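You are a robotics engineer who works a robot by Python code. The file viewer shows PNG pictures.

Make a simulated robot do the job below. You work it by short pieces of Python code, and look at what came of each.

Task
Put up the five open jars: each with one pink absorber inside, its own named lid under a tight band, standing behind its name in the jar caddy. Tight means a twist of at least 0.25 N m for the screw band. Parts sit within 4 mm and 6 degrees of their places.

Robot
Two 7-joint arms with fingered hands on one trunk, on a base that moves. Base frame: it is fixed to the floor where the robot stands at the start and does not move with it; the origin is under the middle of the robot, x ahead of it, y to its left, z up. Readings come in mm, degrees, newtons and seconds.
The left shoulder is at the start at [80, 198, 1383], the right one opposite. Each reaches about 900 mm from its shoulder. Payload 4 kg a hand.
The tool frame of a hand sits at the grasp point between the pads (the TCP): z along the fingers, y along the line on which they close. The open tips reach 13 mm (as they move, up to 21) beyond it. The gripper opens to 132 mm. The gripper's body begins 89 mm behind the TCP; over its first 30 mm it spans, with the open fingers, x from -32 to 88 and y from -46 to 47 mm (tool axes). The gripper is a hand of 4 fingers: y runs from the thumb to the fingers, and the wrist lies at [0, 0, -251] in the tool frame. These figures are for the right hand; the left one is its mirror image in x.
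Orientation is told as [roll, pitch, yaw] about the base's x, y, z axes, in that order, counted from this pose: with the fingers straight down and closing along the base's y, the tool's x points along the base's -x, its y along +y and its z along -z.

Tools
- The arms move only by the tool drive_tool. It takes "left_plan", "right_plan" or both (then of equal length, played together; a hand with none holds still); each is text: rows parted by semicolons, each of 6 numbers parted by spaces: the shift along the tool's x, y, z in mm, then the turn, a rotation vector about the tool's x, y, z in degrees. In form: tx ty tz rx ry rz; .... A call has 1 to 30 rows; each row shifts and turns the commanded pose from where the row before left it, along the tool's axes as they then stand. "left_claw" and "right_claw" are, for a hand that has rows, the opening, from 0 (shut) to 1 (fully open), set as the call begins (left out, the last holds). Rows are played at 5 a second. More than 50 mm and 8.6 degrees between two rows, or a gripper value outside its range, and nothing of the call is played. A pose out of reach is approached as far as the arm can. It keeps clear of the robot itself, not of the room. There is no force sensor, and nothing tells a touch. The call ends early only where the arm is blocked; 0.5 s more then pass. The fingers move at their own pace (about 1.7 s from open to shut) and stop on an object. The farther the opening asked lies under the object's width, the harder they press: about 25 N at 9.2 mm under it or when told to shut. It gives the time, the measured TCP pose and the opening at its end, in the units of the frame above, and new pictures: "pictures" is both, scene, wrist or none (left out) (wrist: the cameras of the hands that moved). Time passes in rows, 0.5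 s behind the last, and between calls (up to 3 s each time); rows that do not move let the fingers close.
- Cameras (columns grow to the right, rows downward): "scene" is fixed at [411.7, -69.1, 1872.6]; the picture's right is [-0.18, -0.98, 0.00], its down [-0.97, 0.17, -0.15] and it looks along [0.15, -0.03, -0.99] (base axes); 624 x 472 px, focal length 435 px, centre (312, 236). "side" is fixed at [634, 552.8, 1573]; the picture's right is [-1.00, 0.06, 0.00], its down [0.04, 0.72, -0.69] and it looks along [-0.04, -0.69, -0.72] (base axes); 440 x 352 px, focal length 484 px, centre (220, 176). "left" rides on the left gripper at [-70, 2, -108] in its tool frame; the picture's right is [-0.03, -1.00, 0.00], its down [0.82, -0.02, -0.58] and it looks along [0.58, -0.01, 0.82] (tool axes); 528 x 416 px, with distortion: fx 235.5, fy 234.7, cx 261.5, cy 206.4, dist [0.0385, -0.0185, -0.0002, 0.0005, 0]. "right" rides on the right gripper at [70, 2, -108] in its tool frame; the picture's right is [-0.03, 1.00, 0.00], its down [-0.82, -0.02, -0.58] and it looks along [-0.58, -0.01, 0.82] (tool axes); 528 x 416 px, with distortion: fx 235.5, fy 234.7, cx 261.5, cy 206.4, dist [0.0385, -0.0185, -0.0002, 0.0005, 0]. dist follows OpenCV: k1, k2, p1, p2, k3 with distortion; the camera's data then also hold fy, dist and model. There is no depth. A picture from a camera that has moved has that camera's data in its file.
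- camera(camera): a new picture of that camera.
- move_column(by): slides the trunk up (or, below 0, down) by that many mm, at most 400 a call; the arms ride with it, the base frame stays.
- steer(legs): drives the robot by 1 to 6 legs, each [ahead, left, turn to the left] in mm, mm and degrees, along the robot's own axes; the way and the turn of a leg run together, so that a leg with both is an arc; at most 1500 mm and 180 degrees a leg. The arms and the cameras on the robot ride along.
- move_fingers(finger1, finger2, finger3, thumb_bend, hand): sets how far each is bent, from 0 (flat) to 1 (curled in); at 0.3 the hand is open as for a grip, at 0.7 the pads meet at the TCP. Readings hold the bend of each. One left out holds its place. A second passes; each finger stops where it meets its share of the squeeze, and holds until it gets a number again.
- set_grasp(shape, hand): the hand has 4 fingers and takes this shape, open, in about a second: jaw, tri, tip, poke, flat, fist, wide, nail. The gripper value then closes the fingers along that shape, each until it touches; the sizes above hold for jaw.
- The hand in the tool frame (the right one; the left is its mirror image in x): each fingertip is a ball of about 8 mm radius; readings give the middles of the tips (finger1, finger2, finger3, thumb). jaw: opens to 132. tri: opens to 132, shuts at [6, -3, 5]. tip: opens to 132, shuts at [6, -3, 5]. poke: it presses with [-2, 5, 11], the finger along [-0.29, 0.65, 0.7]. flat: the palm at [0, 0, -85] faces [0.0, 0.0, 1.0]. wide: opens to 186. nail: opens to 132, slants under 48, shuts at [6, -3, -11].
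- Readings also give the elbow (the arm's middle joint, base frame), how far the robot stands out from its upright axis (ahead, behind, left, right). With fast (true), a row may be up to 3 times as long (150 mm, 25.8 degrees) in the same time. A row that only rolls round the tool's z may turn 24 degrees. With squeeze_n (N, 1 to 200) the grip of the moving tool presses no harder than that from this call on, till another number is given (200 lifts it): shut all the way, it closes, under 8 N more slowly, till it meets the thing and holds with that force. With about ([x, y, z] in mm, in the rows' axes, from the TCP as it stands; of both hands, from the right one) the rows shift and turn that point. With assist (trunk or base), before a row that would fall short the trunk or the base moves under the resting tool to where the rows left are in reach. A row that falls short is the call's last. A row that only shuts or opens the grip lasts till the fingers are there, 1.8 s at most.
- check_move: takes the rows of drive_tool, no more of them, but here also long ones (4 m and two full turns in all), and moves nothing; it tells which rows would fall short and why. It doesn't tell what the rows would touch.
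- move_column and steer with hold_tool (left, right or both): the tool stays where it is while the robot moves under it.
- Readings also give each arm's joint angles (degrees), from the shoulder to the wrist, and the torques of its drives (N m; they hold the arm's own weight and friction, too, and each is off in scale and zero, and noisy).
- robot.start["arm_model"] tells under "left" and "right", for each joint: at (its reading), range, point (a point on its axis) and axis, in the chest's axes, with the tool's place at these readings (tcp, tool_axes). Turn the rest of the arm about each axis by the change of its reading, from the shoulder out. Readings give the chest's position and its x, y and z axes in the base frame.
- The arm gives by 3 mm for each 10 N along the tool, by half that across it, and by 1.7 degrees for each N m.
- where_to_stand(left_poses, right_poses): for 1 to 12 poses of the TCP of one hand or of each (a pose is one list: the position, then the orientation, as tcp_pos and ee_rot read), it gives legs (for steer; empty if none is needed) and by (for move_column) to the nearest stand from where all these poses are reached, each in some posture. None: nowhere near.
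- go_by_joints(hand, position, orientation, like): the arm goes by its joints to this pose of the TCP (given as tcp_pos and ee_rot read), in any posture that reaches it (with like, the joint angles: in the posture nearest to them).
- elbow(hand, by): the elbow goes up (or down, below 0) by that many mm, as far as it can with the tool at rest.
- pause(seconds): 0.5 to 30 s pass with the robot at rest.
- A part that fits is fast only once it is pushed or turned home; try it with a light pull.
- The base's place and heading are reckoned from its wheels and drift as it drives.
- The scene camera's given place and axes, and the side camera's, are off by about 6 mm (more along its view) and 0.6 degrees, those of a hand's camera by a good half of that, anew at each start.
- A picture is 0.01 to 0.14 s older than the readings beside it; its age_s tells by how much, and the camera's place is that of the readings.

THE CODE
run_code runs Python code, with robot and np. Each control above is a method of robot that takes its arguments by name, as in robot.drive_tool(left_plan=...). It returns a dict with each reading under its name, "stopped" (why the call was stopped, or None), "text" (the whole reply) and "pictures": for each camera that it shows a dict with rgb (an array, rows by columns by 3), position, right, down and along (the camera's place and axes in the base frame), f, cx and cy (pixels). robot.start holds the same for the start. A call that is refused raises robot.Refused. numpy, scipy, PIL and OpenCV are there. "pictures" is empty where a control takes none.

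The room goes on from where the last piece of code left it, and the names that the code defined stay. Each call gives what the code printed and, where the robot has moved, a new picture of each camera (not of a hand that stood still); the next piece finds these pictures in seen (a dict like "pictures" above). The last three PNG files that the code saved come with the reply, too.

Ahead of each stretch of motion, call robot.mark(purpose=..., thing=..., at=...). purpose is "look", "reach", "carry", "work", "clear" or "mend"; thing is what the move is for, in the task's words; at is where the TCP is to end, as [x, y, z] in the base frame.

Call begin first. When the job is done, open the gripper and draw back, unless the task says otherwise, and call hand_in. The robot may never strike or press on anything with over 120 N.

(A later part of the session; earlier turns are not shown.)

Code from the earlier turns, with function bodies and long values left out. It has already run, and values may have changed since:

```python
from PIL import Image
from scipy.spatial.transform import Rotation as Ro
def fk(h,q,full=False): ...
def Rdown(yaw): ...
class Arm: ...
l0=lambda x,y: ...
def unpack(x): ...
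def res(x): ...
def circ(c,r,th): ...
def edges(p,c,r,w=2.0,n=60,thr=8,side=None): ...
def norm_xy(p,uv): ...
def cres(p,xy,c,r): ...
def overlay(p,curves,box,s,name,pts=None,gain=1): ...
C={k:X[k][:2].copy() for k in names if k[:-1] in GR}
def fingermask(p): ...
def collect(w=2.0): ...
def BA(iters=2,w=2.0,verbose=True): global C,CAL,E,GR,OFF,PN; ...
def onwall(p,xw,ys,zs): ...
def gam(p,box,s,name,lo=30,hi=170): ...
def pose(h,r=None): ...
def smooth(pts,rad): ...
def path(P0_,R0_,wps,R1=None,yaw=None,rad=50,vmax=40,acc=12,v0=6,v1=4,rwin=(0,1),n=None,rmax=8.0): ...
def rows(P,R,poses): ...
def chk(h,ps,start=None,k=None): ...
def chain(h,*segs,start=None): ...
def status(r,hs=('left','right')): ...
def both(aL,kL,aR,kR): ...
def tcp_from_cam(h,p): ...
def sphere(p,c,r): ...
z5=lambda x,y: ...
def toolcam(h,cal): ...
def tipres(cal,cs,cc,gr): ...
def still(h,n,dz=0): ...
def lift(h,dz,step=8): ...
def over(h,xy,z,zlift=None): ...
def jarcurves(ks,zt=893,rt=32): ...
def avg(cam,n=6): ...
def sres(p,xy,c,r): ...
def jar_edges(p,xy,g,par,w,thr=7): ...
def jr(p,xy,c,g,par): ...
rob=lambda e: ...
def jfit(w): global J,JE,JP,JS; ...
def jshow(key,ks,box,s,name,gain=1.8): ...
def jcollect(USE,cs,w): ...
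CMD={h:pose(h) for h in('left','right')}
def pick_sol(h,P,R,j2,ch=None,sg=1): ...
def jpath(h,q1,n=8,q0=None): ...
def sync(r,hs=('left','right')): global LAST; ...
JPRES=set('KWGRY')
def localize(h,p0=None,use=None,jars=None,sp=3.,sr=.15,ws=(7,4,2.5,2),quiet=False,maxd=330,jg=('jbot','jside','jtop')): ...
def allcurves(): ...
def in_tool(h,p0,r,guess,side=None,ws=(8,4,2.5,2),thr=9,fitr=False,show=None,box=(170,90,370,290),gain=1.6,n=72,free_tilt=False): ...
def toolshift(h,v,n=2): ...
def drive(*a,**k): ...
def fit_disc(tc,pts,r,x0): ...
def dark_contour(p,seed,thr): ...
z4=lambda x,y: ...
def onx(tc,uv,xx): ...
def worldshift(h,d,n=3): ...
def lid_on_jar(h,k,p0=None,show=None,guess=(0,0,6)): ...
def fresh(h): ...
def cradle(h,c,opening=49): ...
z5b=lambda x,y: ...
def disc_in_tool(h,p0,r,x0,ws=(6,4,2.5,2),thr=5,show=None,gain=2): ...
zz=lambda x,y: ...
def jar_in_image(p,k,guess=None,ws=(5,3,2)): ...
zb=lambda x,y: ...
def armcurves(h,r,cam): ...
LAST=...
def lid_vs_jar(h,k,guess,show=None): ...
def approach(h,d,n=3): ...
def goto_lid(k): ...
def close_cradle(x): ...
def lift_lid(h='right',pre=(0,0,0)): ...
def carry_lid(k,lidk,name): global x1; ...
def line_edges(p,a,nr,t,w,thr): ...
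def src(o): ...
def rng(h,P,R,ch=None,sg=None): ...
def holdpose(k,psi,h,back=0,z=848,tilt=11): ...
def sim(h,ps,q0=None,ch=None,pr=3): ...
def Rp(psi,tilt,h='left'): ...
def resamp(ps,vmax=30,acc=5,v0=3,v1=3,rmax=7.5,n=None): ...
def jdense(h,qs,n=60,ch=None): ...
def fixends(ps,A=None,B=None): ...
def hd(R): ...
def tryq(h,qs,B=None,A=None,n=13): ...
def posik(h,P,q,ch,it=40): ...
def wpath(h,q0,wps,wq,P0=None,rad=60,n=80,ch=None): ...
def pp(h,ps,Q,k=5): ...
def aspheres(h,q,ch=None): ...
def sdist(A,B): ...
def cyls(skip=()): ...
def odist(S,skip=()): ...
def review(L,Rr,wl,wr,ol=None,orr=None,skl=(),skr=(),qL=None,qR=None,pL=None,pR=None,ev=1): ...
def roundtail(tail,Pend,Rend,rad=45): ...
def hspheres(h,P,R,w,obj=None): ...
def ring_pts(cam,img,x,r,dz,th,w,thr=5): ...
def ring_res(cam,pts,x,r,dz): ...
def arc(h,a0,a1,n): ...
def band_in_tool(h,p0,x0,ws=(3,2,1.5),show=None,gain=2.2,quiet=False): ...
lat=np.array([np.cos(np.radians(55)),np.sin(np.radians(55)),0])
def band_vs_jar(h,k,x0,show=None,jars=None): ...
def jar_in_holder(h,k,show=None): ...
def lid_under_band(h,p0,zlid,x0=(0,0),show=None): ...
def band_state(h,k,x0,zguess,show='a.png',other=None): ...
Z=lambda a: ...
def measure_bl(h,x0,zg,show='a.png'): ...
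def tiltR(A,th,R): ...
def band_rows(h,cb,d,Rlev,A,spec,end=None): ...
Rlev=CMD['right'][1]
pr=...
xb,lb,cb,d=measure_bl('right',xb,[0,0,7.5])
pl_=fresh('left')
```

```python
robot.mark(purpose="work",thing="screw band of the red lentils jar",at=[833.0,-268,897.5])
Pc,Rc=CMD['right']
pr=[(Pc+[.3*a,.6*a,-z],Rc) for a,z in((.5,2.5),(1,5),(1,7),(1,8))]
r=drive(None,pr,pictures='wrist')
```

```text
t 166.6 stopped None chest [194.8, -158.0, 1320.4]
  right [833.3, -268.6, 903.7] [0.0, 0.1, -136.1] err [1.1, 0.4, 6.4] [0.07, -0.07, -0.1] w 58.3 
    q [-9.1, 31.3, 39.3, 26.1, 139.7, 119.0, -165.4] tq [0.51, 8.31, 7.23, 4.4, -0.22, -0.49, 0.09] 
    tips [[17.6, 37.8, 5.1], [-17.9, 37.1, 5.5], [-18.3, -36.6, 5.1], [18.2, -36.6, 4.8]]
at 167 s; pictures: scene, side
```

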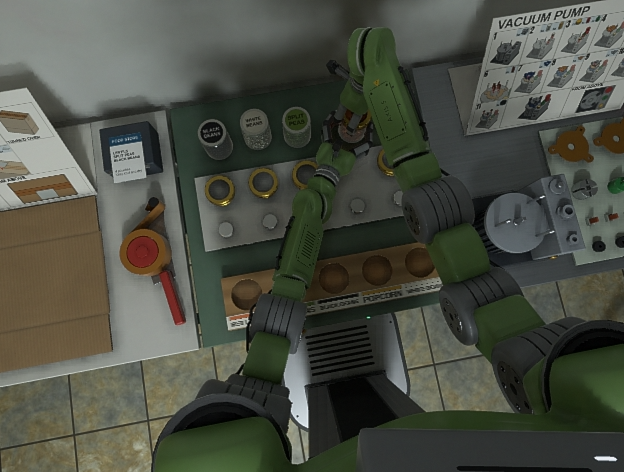

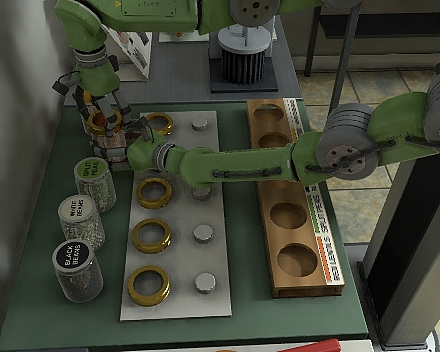

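```python
def look_band(h,o,x0,jars,use):
    p0=fresh(h); x=band_in_tool(h,p0,x0); T,p,e=localize(h,p0,jg=('jbot','jside'),jars=jars,use=use,quiet=True); Rm=tcp_from_cam(h,p0)[1]
    nb=-Rm@Ro.from_rotvec(np.radians([x[3],x[4],0])).apply([0,0,1.]); print(' tcp',T.round(1),'band top',(T+Rm@x[:3]).round(1),'lean',np.degrees(nb[:2]).round(1))
    a=Image.fromarray(np.clip(p0['rgb']*2.6,0,255).astype(np.uint8)).crop((170,70,360,260)).resize((760,760),Image.BICUBIC)
    b=Image.fromarray(np.clip(fresh(o)['rgb']*2.4,0,255).astype(np.uint8)).crop((150,20,390,260)).resize((760,760),Image.BICUBIC)
    Image.fromarray(np.hstack([a,b])).save('a.png'); return x
xb=look_band('right','left',xb,('G','Y'),('band2',))
```

```text
right band [-0.12  0.04 -2.76  0.25  0.16] res 0.113 [30, 26, 15]
 tcp [ 833.2 -267.2  903.4] band top [ 833.1 -267.3  906.1] lean [-0.1 -0.3]
at 167 s; pictures: a.png
```

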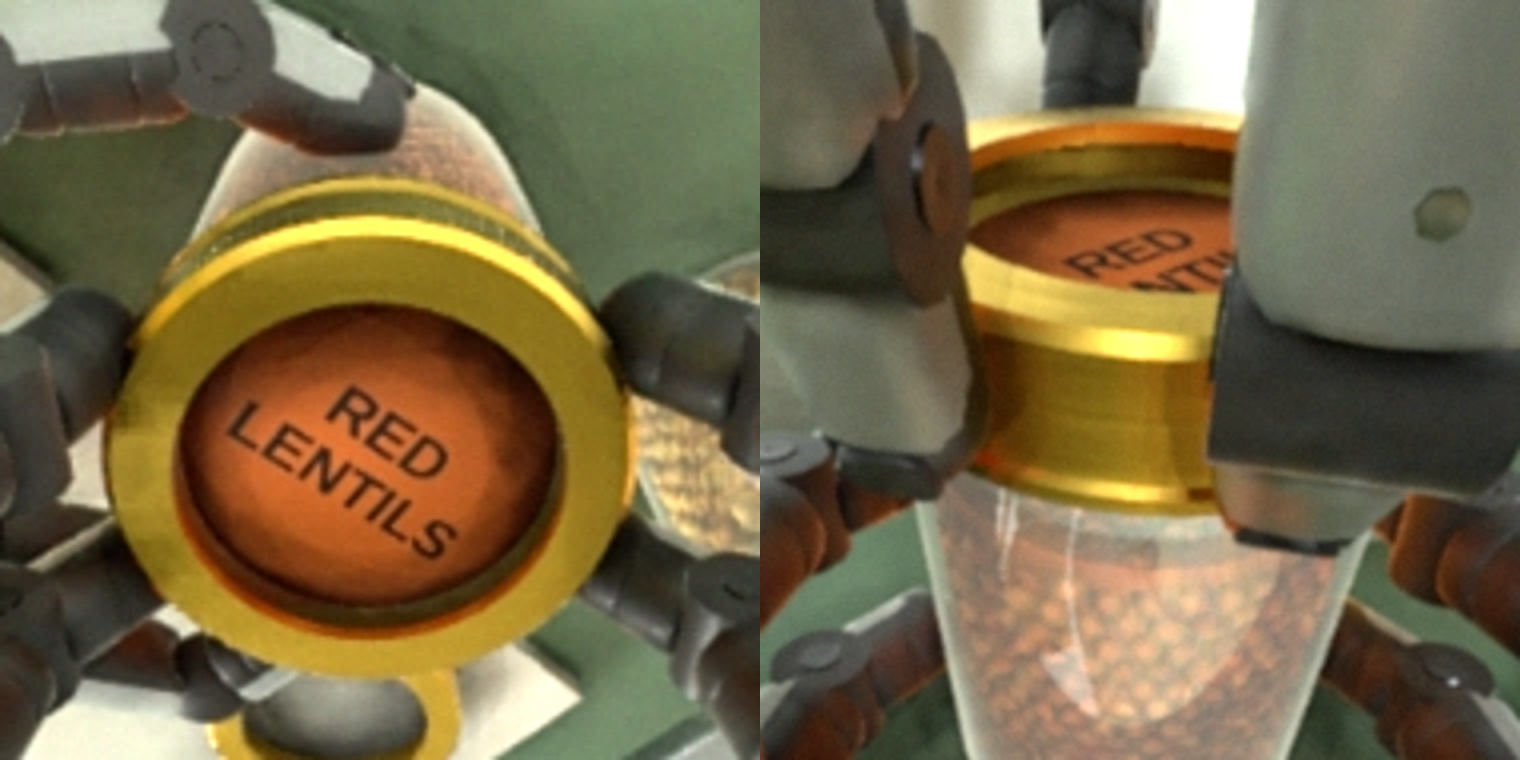

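```python
def roll(h,steps,dz=0,**kw):
    P,R=CMD[h]; a=np.cumsum(steps); ps=[(P+[0,0,dz*t/a[-1]],R@Ro.from_euler('z',t,degrees=True).as_matrix()) for t in a]
    r=drive(ps,None,**kw) if h=='left' else drive(None,ps,**kw)
    print([l for l in r['text'].split('\n') if 'allow' in l]); return r
r=roll('right',[6,14,20,22,22,22,22,22,18,12],pictures='wrist')
print(r['left_joint torques'],r['left_ee_rot'])
```

```text
t 169.0 stopped None chest [195.2, -158.2, 1320.3]
  right [832.9, -268.2, 901.2] [0.1, 0.0, 44.1] err [0.7, 0.8, 3.9] [0.07, 0.07, 0.1] w 58.3 
    q [-9.1, 36.9, 18.6, 47.3, 133.9, 128.8, 8.6] tq [-1.02, 9.46, 7.55, 5.27, 0.11, 0.21, 0.06] 
    tips [[17.6, 37.8, 5.1], [-17.9, 37.1, 5.5], [-18.3, -36.6, 5.1], [18.2, -36.6, 4.8]]
["right joints allow a turn about the tool's z of: [160.0, -190.0]"]
[-0.51, 12.49, 11.22, 7.83, 0.07, -1.24, -0.3] [-1.7, -79.1, -33.4]
at 169 s; pictures: scene, right, side
```

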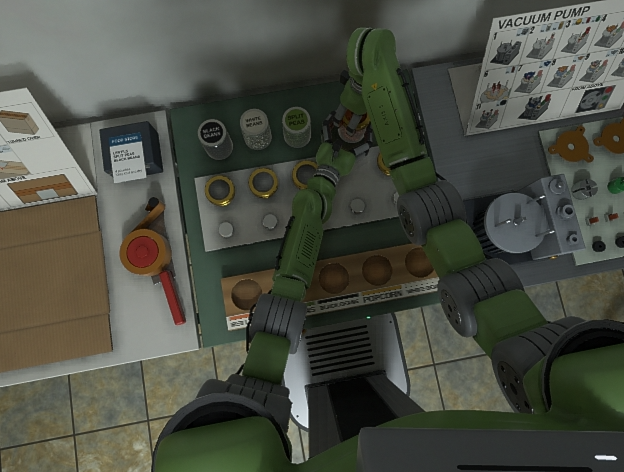

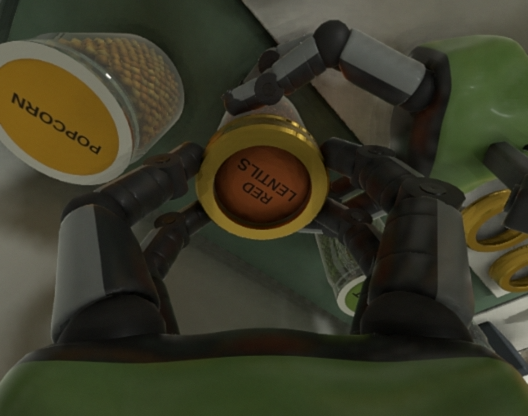

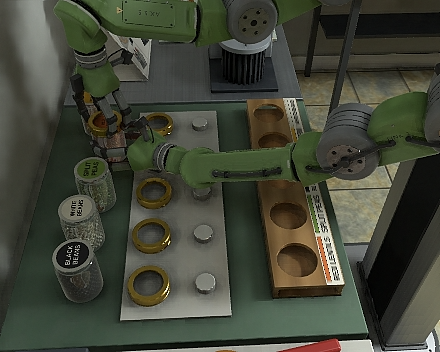

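```python
xb=look_band('right','left',xb,('G','Y'),('band2','band4'))
```

```text
right band [-0.11  0.17 -2.6  -0.03  0.09] res 0.059 [30, 26, 10]
 tcp [ 832.3 -267.6  901.9] band top [ 832.2 -267.4  904.5] lean [ 0.2 -0.1]
at 169 s; pictures: a.png
```

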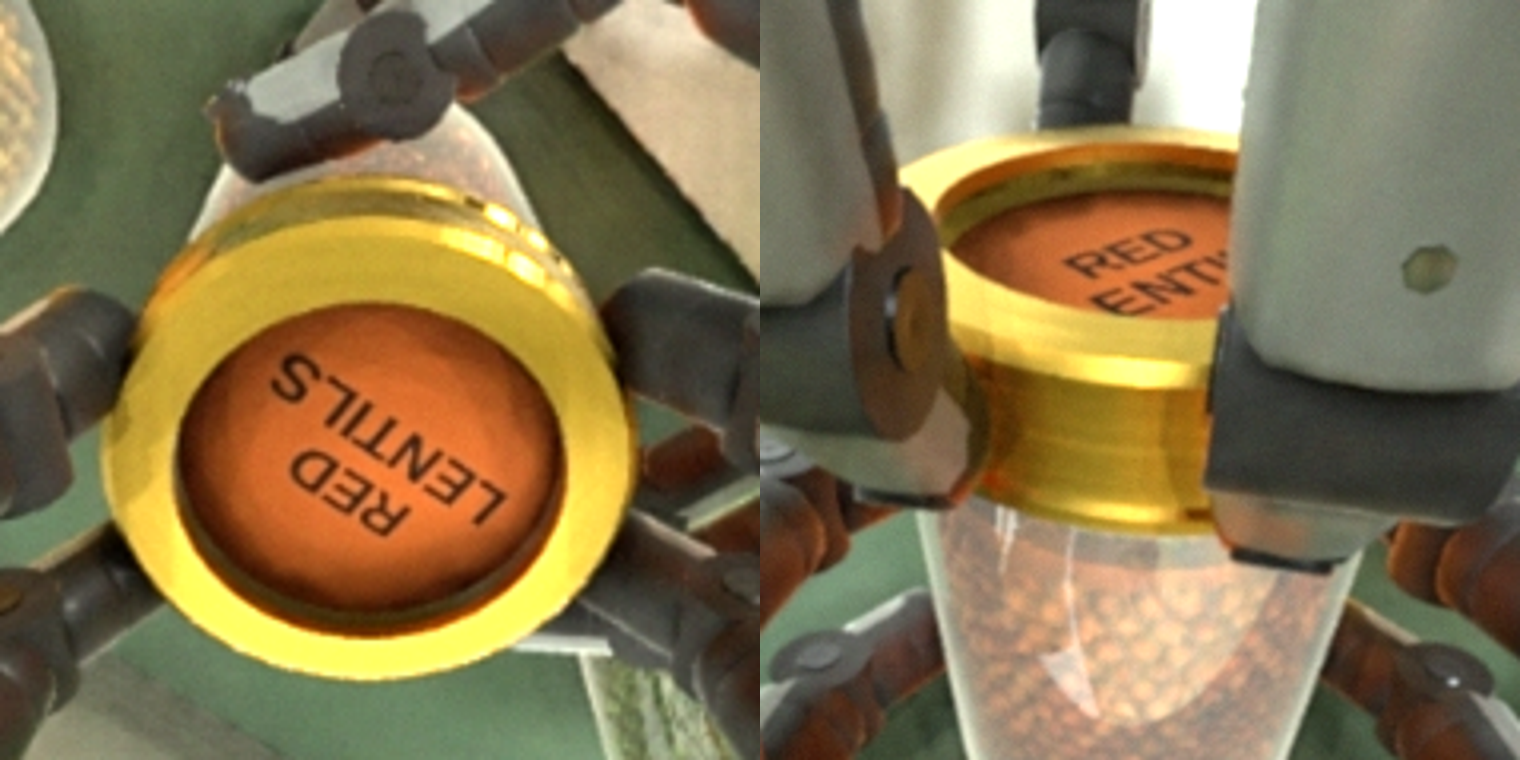

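```python
pl_half=fresh('left')
r=roll('right',[8,16,22,22,22,22,22,14,8],pictures='wrist')
print(r['left_joint torques'],r['left_ee_rot'])
```

```text
t 171.1 stopped None chest [196.8, -159.4, 1320.5]
  right [831.5, -266.8, 897.7] [0.2, -0.2, -112.2] err [-0.7, 2.2, 0.4] [-0.26, -0.11, -0.2] w 58.7 
    q [-9.3, 42.1, 4.6, 58.3, 131.0, 132.5, 162.6] tq [-0.37, 11.06, 8.3, 6.42, 0.13, 0.29, 0.08] 
    tips [[17.6, 37.8, 5.1], [-17.9, 37.1, 5.5], [-18.3, -36.6, 5.1], [18.2, -36.6, 4.8]]
["right joints allow a turn about the tool's z of: [10.0, -340.0]"]
[-0.25, 12.96, 10.5, 7.85, 0.18, -1.05, -0.33] [-1.7, -79.1, -33.8]
at 171 s; pictures: scene, right, side
```

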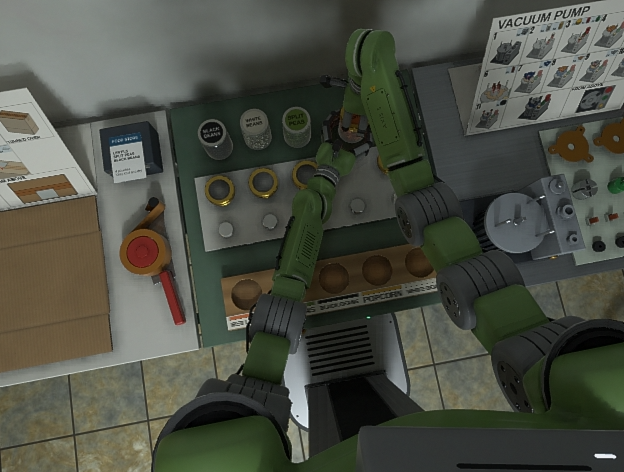

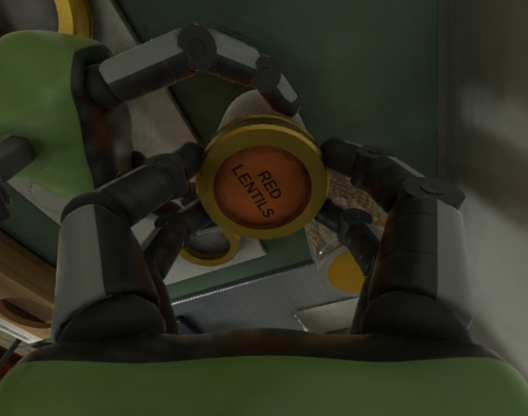

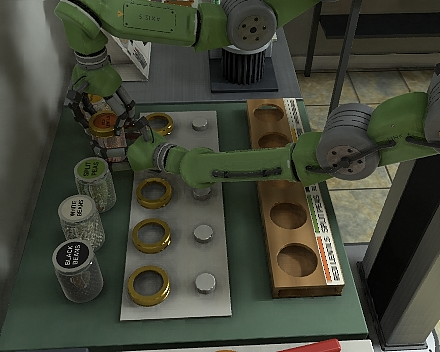

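```python
xb=look_band('right','left',xb,('G','Y'),('band2','band4')); pl_1=fresh('left')
Image.fromarray(np.hstack([np.array(Image.fromarray(np.clip(p_['rgb']*2.4,0,255).astype(np.uint8)).crop((190,50,340,200)).resize((750,750),Image.BICUBIC)) for p_ in(pl_half,pl_1)])).save('b.png')
```

```text
right band [-0.12  0.21 -2.41 -0.39  0.54] res 0.092 [30, 25, 15]
 tcp [ 832.6 -264.9  900.5] band top [ 832.7 -265.1  902.9] lean [-0.7 -0.1]
at 171 s; pictures: a.png, b.png
```

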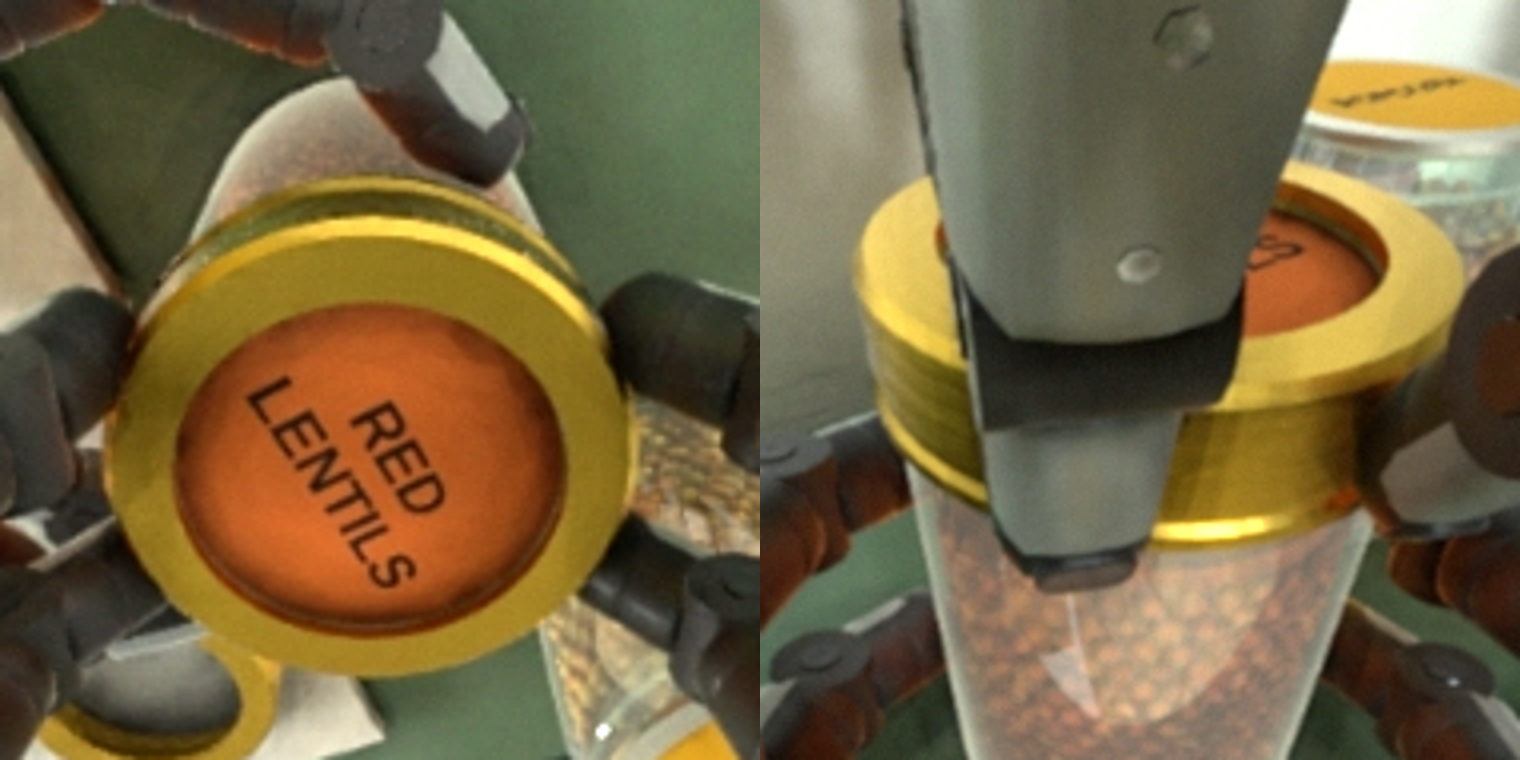

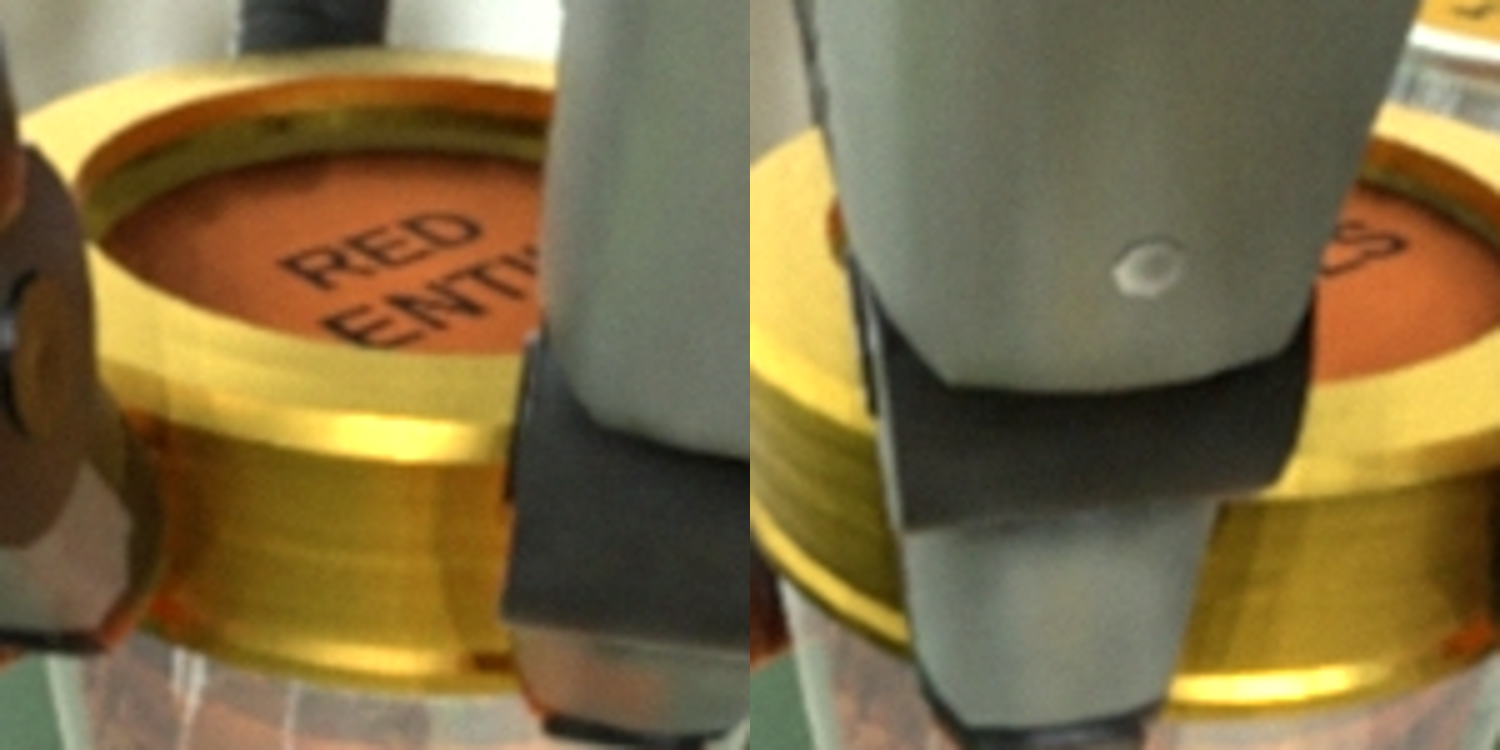

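```python
def rollposes(P,R,steps,dz=0):
    a=np.cumsum(steps); return [(P+[0,0,dz*t/a[-1]],R@Ro.from_euler('z',t,degrees=True).as_matrix()) for t in a]
P,R=CMD['right']; P1=P+[0,1.0,0]
back=[(P1,R)]+rollposes(P1,R,[-6,-16,-23,-23,-23,-23,-23,-23,-23,-23,-23,-16,-7])
r=drive(None,back,rc=75)
```

```text
t 175.2 stopped None chest [197.1, -159.4, 1320.5]
  right [832.8, -268.2, 897.1] [0.0, -0.2, 140.1] err [0.6, -0.2, -0.2] [0.13, 0.15, 0.1] w 74.3 
    q [-9.2, 33.2, 29.6, 36.8, 137.1, 123.7, -84.1] tq [-0.2, 12.32, 11.08, 8.26, -0.08, 0.04, 0.01] 
    tips [[17.9, 46.3, 4.5], [-17.7, 45.6, 4.9], [-17.5, -45.6, 5.3], [18.6, -44.8, 5.5]]
at 175 s; pictures: scene, right, side
```

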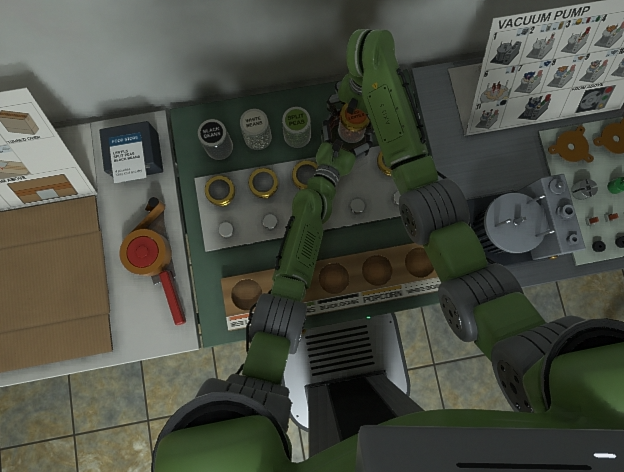

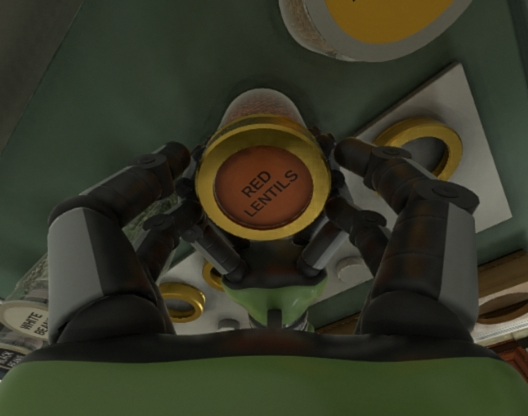

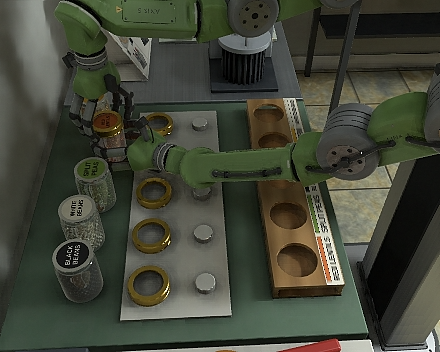

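```python
xb=look_band('right','left',[0,0,-3.5,0,0],('G','Y'),('band2','band4'))
```

```text
right band [ 0.65  0.56 -4.28  0.05  0.44] res 0.06 [30, 26, 14]
 tcp [ 833.2 -266.5  898.8] band top [ 833.4 -267.3  903.1] lean [-0.3  0.1]
at 175 s; pictures: a.png
```

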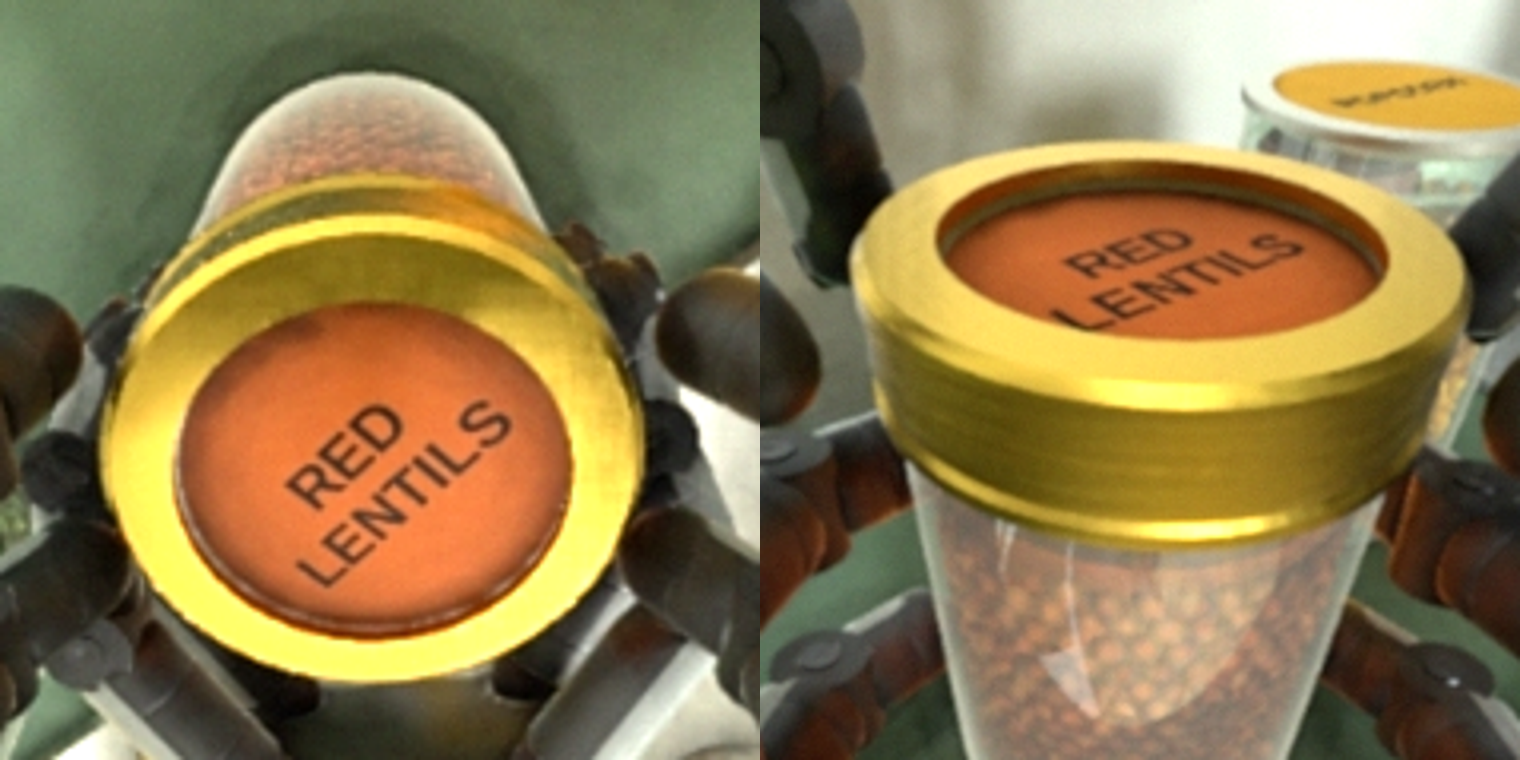

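```python
P,R=CMD['right']; P1=P+R@np.array([.5,.5,0])
steps=[6,14,20,22,22,16,10]
try: r=drive(None,[(P1,R)]*3+rollposes(P1,R,steps,dz=-1.0),rc=50,squeeze_n=16)
except robot.Refused as ex:
    print('refused',ex); r=drive(None,[(P1,R)]*3+rollposes(P1,R,steps),rc=50,squeeze_n=16)
print(r['left_joint torques'],r['left_ee_rot'])
```

```text
t 178.1 stopped None chest [197.5, -157.8, 1320.3]
  right [832.5, -267.9, 896.6] [-0.1, -0.1, 29.9] err [0.3, 0.8, 0.3] [-0.04, -0.14, -0.1] w 58.2 
    q [-9.2, 36.8, 17.3, 48.8, 133.7, 128.7, 23.0] tq [-0.78, 12.86, 11.11, 8.55, 0.01, 0.54, 0.02] 
    tips [[18.7, 38.0, 5.0], [-18.7, 37.1, 4.5], [-17.1, -37.4, 5.0], [18.4, -37.3, 5.0]]
[0.61, 11.64, 9.9, 6.81, 0.16, -0.39, -0.19] [-0.9, -79.2, -34.3]
at 178 s; pictures: scene, right, side
```

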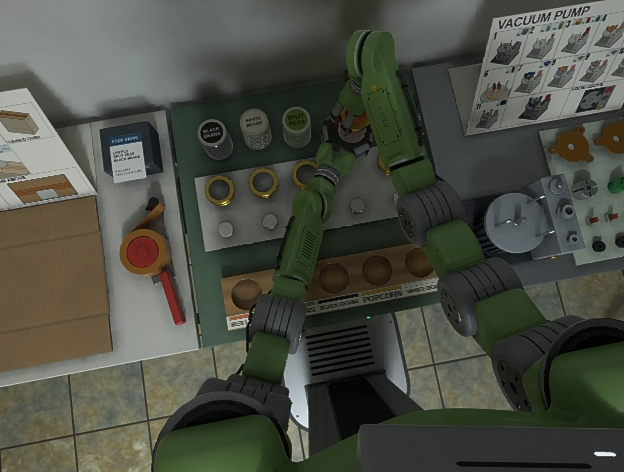

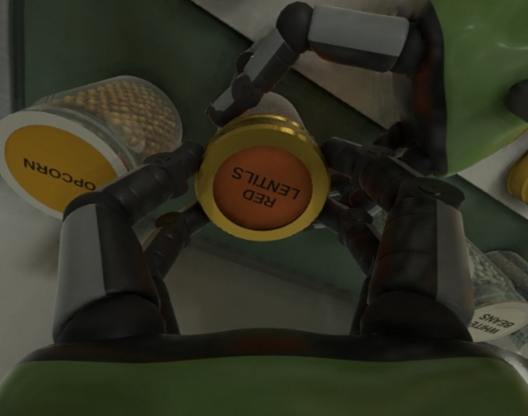

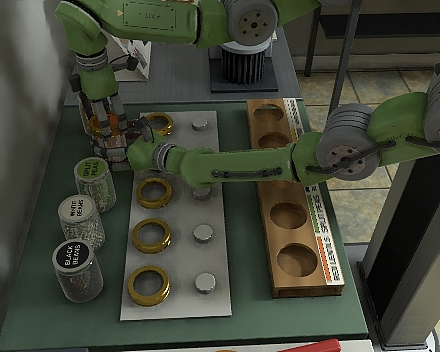

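```python
def tq_state(h,r):
    P,R=pose(h,r); lag=np.degrees(Ro.from_matrix(R.T@CMD[h][1]).as_rotvec())[2]; o='left' if h=='right' else 'right'
    print('  j7',r[h+'_joint angles'][6],'tq7',r[h+'_joint torques'][6],'lag',round(lag,2),'z',r[h+'_tcp_pos'][2],'w',r[h+'_grip_width'],'tips x',[t[0] for t in r[h+'_fingertips']],'| holder',r[o+'_joint torques'],hd(pose(o,r)[1]))
    return r[h+'_joint torques'][6],lag
tot=446
for i in range(4):
    r=drive(None,rollposes(*CMD['right'],[10,14,10],dz=-.4),quiet=True); tot+=34; print(tot,end=''); t7,lag=tq_state('right',r)
    if abs(t7-.04)>.2 or lag>.6: break
```

```text
480  j7 54.8 tq7 0.71 lag 1.6 z 896.3 w 58.7 tips x [18.7, -18.7, -17.1, 18.4] | holder [0.79, 11.13, 8.79, 5.47, 0.36, 0.08, -0.13] (-37, 11)
at 179 s; pictures: scene, right, side
```

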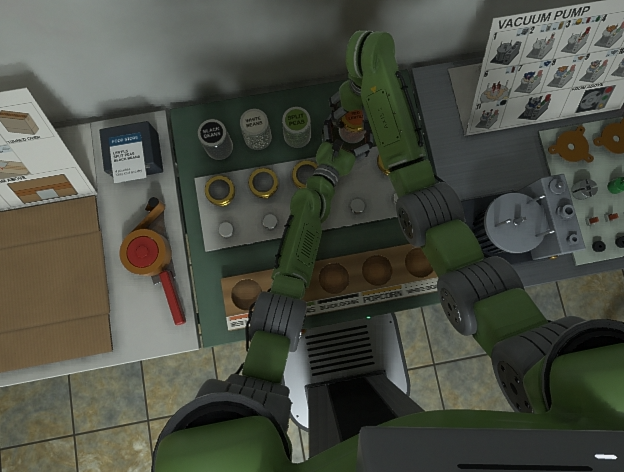

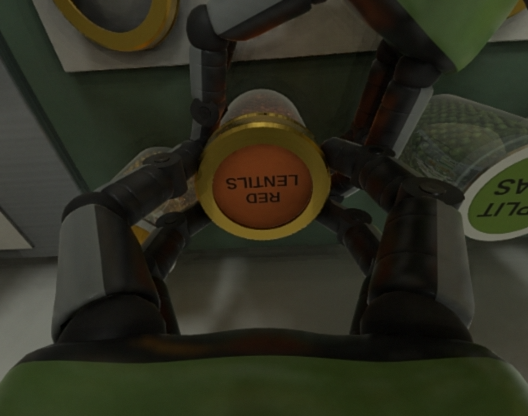

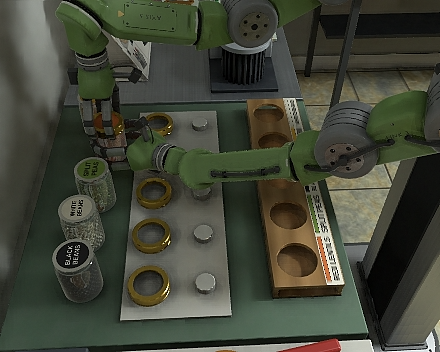

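```python
xb=look_band('right','left',xb,('G','Y'),('band2','band4'))
pl_2=fresh('left'); Image.fromarray(np.clip(pl_2['rgb']*2.2,0,255).astype(np.uint8)).resize((1056,832),Image.BICUBIC).save('b.png')
```

```text
right band [ 1.33  0.21 -4.47 -0.07  0.08] res 0.067 [30, 26, 13]
 tcp [ 831.8 -268.3  895.7] band top [ 830.5 -268.   900.1] lean [-0.3  0.2]
at 179 s; pictures: a.png, b.png
```

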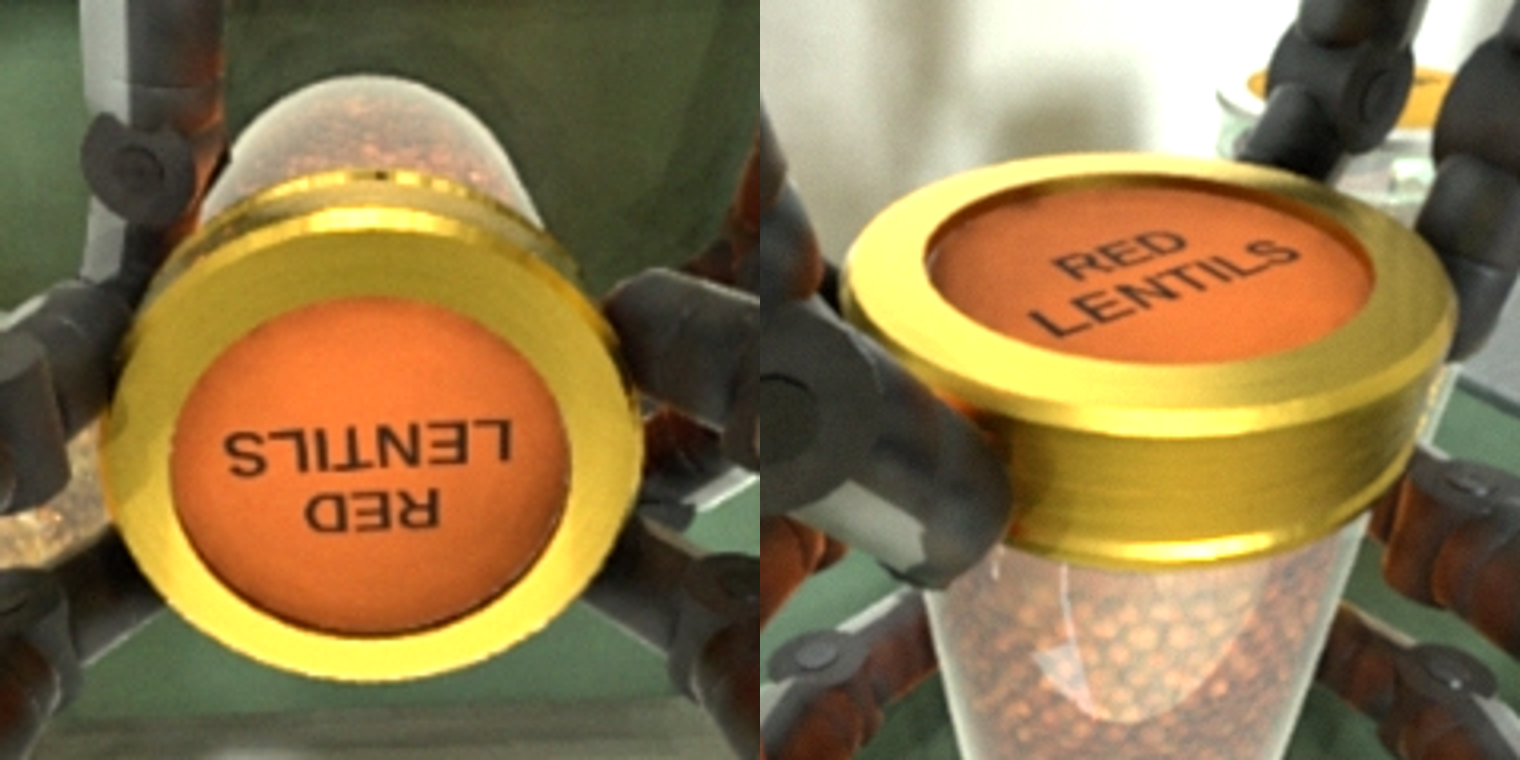

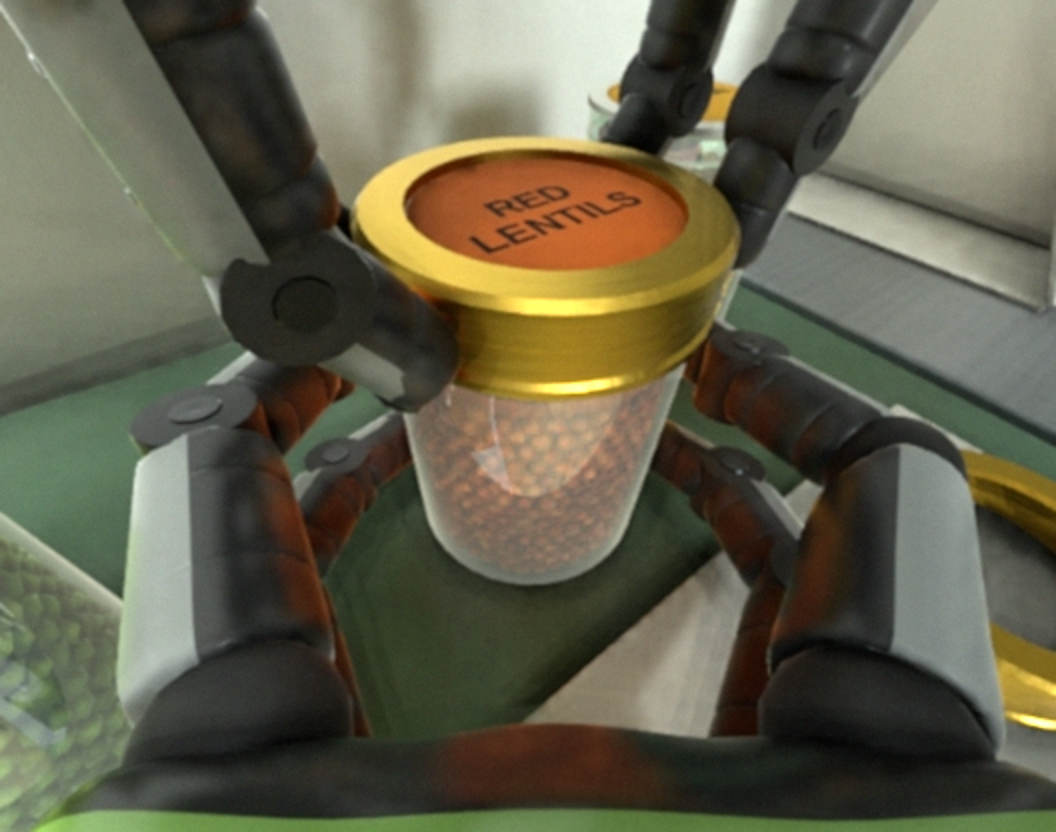

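```python
JPRES.discard('R')
qn=np.array(LAST['left_joint angles']); PL,RL=CMD['left']
Pb=holdpose('R',-35,'left',85,z=847)[0]+[0,0,6]-lat*5
seg1=[(PL+(Pb-PL)*t,RL) for t in np.linspace(0,1,15)]
qb_=sim('left',seg1,pr=0)[-1]; print(qb_.round())
ps,Q=wpath('left',qb_,[[775,-130,975],[850,60,985],[790,290,985],[640,450,985]],[[125,-22,-28],[95,-32,0],[92,-45,5],[92,-55,10]],P0=Pb,rad=[60,110,110])
pp('left',ps,Q,6)
hv=np.r_[C['hole0'],936]
for qq in (Q[-1],Q[-8],Q[-16],Q[-24]):
    P_,R_=fk('left',qq); P_=P_+np.array(LAST['chest position']); qr=pick_sol('right',hv,Rdown(-2),-5)
    print(qq.round(),sdist(np.r_[hspheres('left',P_,R_,88),aspheres('left',qq)],np.r_[hspheres('right',hv,Rdown(-2),60,'jar'),aspheres('right',qr)]).round())
```

```text
[-23. -33.  70.  31. 136. -19. -40.]
0 [ 760. -220.  870.] (-35, 11) cam [ 0.16 -0.11  0.98] [-23. -33.  70.  31. 136. -19. -40.] elb [ 309.   25. 1066.] wr [558. -79. 918.]
6 [ 766. -182.  915.] (-32, 7) cam [ 0.1  -0.07  0.99] [-18. -41.  74.  39. 132. -20. -36.] elb [ 288.   36. 1073.] wr [554. -51. 946.]
12 [ 775. -140.  956.] (-28, 4) cam [ 0.04 -0.05  1.  ] [-12. -46.  78.  45. 127. -21. -30.] elb [ 273.   40. 1079.] wr [554. -21. 972.]
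18 [792. -87. 977.] (-24, 3) cam [ 0.02 -0.06  1.  ] [ -5. -47.  79.  47. 119. -24. -22.] elb [ 271.   40. 1082.] wr [562.  14. 988.]
24 [814. -32. 980.] (-20, 4) cam [ 0.04 -0.11  0.99] [  3. -45.  79.  46. 108. -27. -12.] elb [ 283.   40. 1083.] wr [578.  53. 999.]
30 [829.  25. 983.] (-16, 6) cam [ 0.07 -0.15  0.99] [ 10. -42.  80.  45.  98. -30.  -3.] elb [ 296.   43. 1084.] wr [ 589.   94. 1010.]
36 [834.  84. 984.] (-12, 7) cam [ 0.09 -0.17  0.98] [ 17. -39.  79.  44.  95. -33.   1.] elb [ 303.   48. 1085.] wr [ 590.  135. 1016.]
42 [827. 143. 985.] (-8, 8) cam [ 0.11 -0.18  0.98] [ 24. -38.  79.  43.  93. -36.   2.] elb [ 307.   53. 1085.] wr [ 581.  176. 1019.]
48 [813. 201. 985.] (-3, 9) cam [ 0.14 -0.19  0.97] [ 31. -37.  79.  43.  93. -40.   3.] elb [ 308.   59. 1086.] wr [ 565.  215. 1023.]
54 [792. 256. 985.] (1, 9) cam [ 0.16 -0.19  0.97] [ 38. -37.  79.  43.  92. -43.   4.] elb [ 308.   65. 1086.] wr [ 544.  251. 1025.]
60 [763. 308. 985.] (6, 10) cam [ 0.18 -0.18  0.97] [ 45. -36.  79.  43.  92. -46.   6.] elb [ 305.   69. 1086.] wr [ 517.  284. 1027.]
66 [728. 356. 985.] (10, 10) cam [ 0.21 -0.16  0.96] [ 53. -37.  80.  43.  92. -49.   7.] elb [ 301.   72. 1087.] wr [ 484.  311. 1030.]
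72 [687. 399. 985.] (15, 11) cam [ 0.23 -0.14  0.96] [ 60. -37.  80.  43.  92. -52.   8.] elb [ 296.   74. 1087.] wr [ 449.  335. 1032.]
78 [647. 443. 985.] (20, 11) cam [ 0.24 -0.11  0.96] [ 66. -35.  80.  43.  92. -55.  10.] elb [ 294.   81. 1088.] wr [ 415.  359. 1034.]
79 [640. 450. 985.] (21, 11) cam [ 0.25 -0.11  0.96] [ 68. -35.  79.  42.  92. -55.  10.] elb [ 294.   83. 1088.] wr [ 410.  363. 1035.]
[ 68. -35.  79.  42.  92. -55.  10.] 5.0
[ 60. -37.  80.  43.  92. -52.   8.] -5.0
[ 50. -36.  80.  43.  92. -48.   6.] -19.0
[ 41. -36.  79.  43.  92. -44.   5.] -33.0
at 179 s; pictures: none, as the robot has not moved
```

```python
ch=np.array(LAST['chest position']); shL=ch+[79,197.7,0]
for yaw in(0,60):
  RS=[]
  for z in(940,900):
    hv_=np.r_[C['hole0'],z]; qr=pick_sol('right',hv_,Rdown(yaw),-5); RS.append(np.r_[hspheres('right',hv_,Rdown(yaw),60,'jar'),aspheres('right',qr)])
  RS=np.concatenate(RS)
  print('yaw',yaw)
  for j2,j3,j4 in((-20,70,35),(-5,55,35),(10,45,35),(25,40,30),(25,20,60)):
    o=[]
    for j1 in(40,48,56,64,72):
        q=np.array([j1,j2,j3,j4,70,-60,20.]); P_,R_,pts,_=fk('left',q,True); P_=P_+ch
        o.append(round(sdist(np.r_[hspheres('left',P_,R_,88),aspheres('left',q)],RS)))
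    w=pts[5]+ch; print('  ',(j2,j3,j4),o,'wrist r',np.linalg.norm((w-shL)[:2]).round(),'z',w[2].round(),'tcp r',np.linalg.norm((P_-shL)[:2]).round(),'z',P_[2].round(),hd(R_))
```

```text
yaw 0
   (-20, 70, 35) [-37, -25, -12, 0, 13] wrist r 395.0 z 1019.0 tcp r 564.0 z 891.0 (25, 31)
   (-5, 55, 35) [-33, -21, -8, 4, 17] wrist r 438.0 z 1010.0 tcp r 606.0 z 881.0 (25, 31)
   (10, 45, 35) [-13, -3, 8, 20, 31] wrist r 493.0 z 1052.0 tcp r 669.0 z 936.0 (27, 27)
   (25, 40, 30) [-8, 14, 32, 45, 53] wrist r 546.0 z 1120.0 tcp r 730.0 z 1019.0 (28, 24)
   (25, 20, 60) [-5, 10, 23, 34, 44] wrist r 519.0 z 1119.0 tcp r 719.0 z 1048.0 (31, 16)
yaw 60
   (-20, 70, 35) [-1, 19, 36, 49, 43] wrist r 395.0 z 1019.0 tcp r 564.0 z 891.0 (25, 31)
   (-5, 55, 35) [-5, 14, 33, 49, 48] wrist r 438.0 z 1010.0 tcp r 606.0 z 881.0 (25, 31)
   (10, 45, 35) [-6, 15, 35, 49, 55] wrist r 493.0 z 1052.0 tcp r 669.0 z 936.0 (27, 27)
   (25, 40, 30) [-8, 14, 32, 48, 58] wrist r 546.0 z 1120.0 tcp r 730.0 z 1019.0 (28, 24)
   (25, 20, 60) [-5, 15, 33, 48, 58] wrist r 519.0 z 1119.0 tcp r 719.0 z 1048.0 (31, 16)
at 179 s; pictures: none, as the robot has not moved
```

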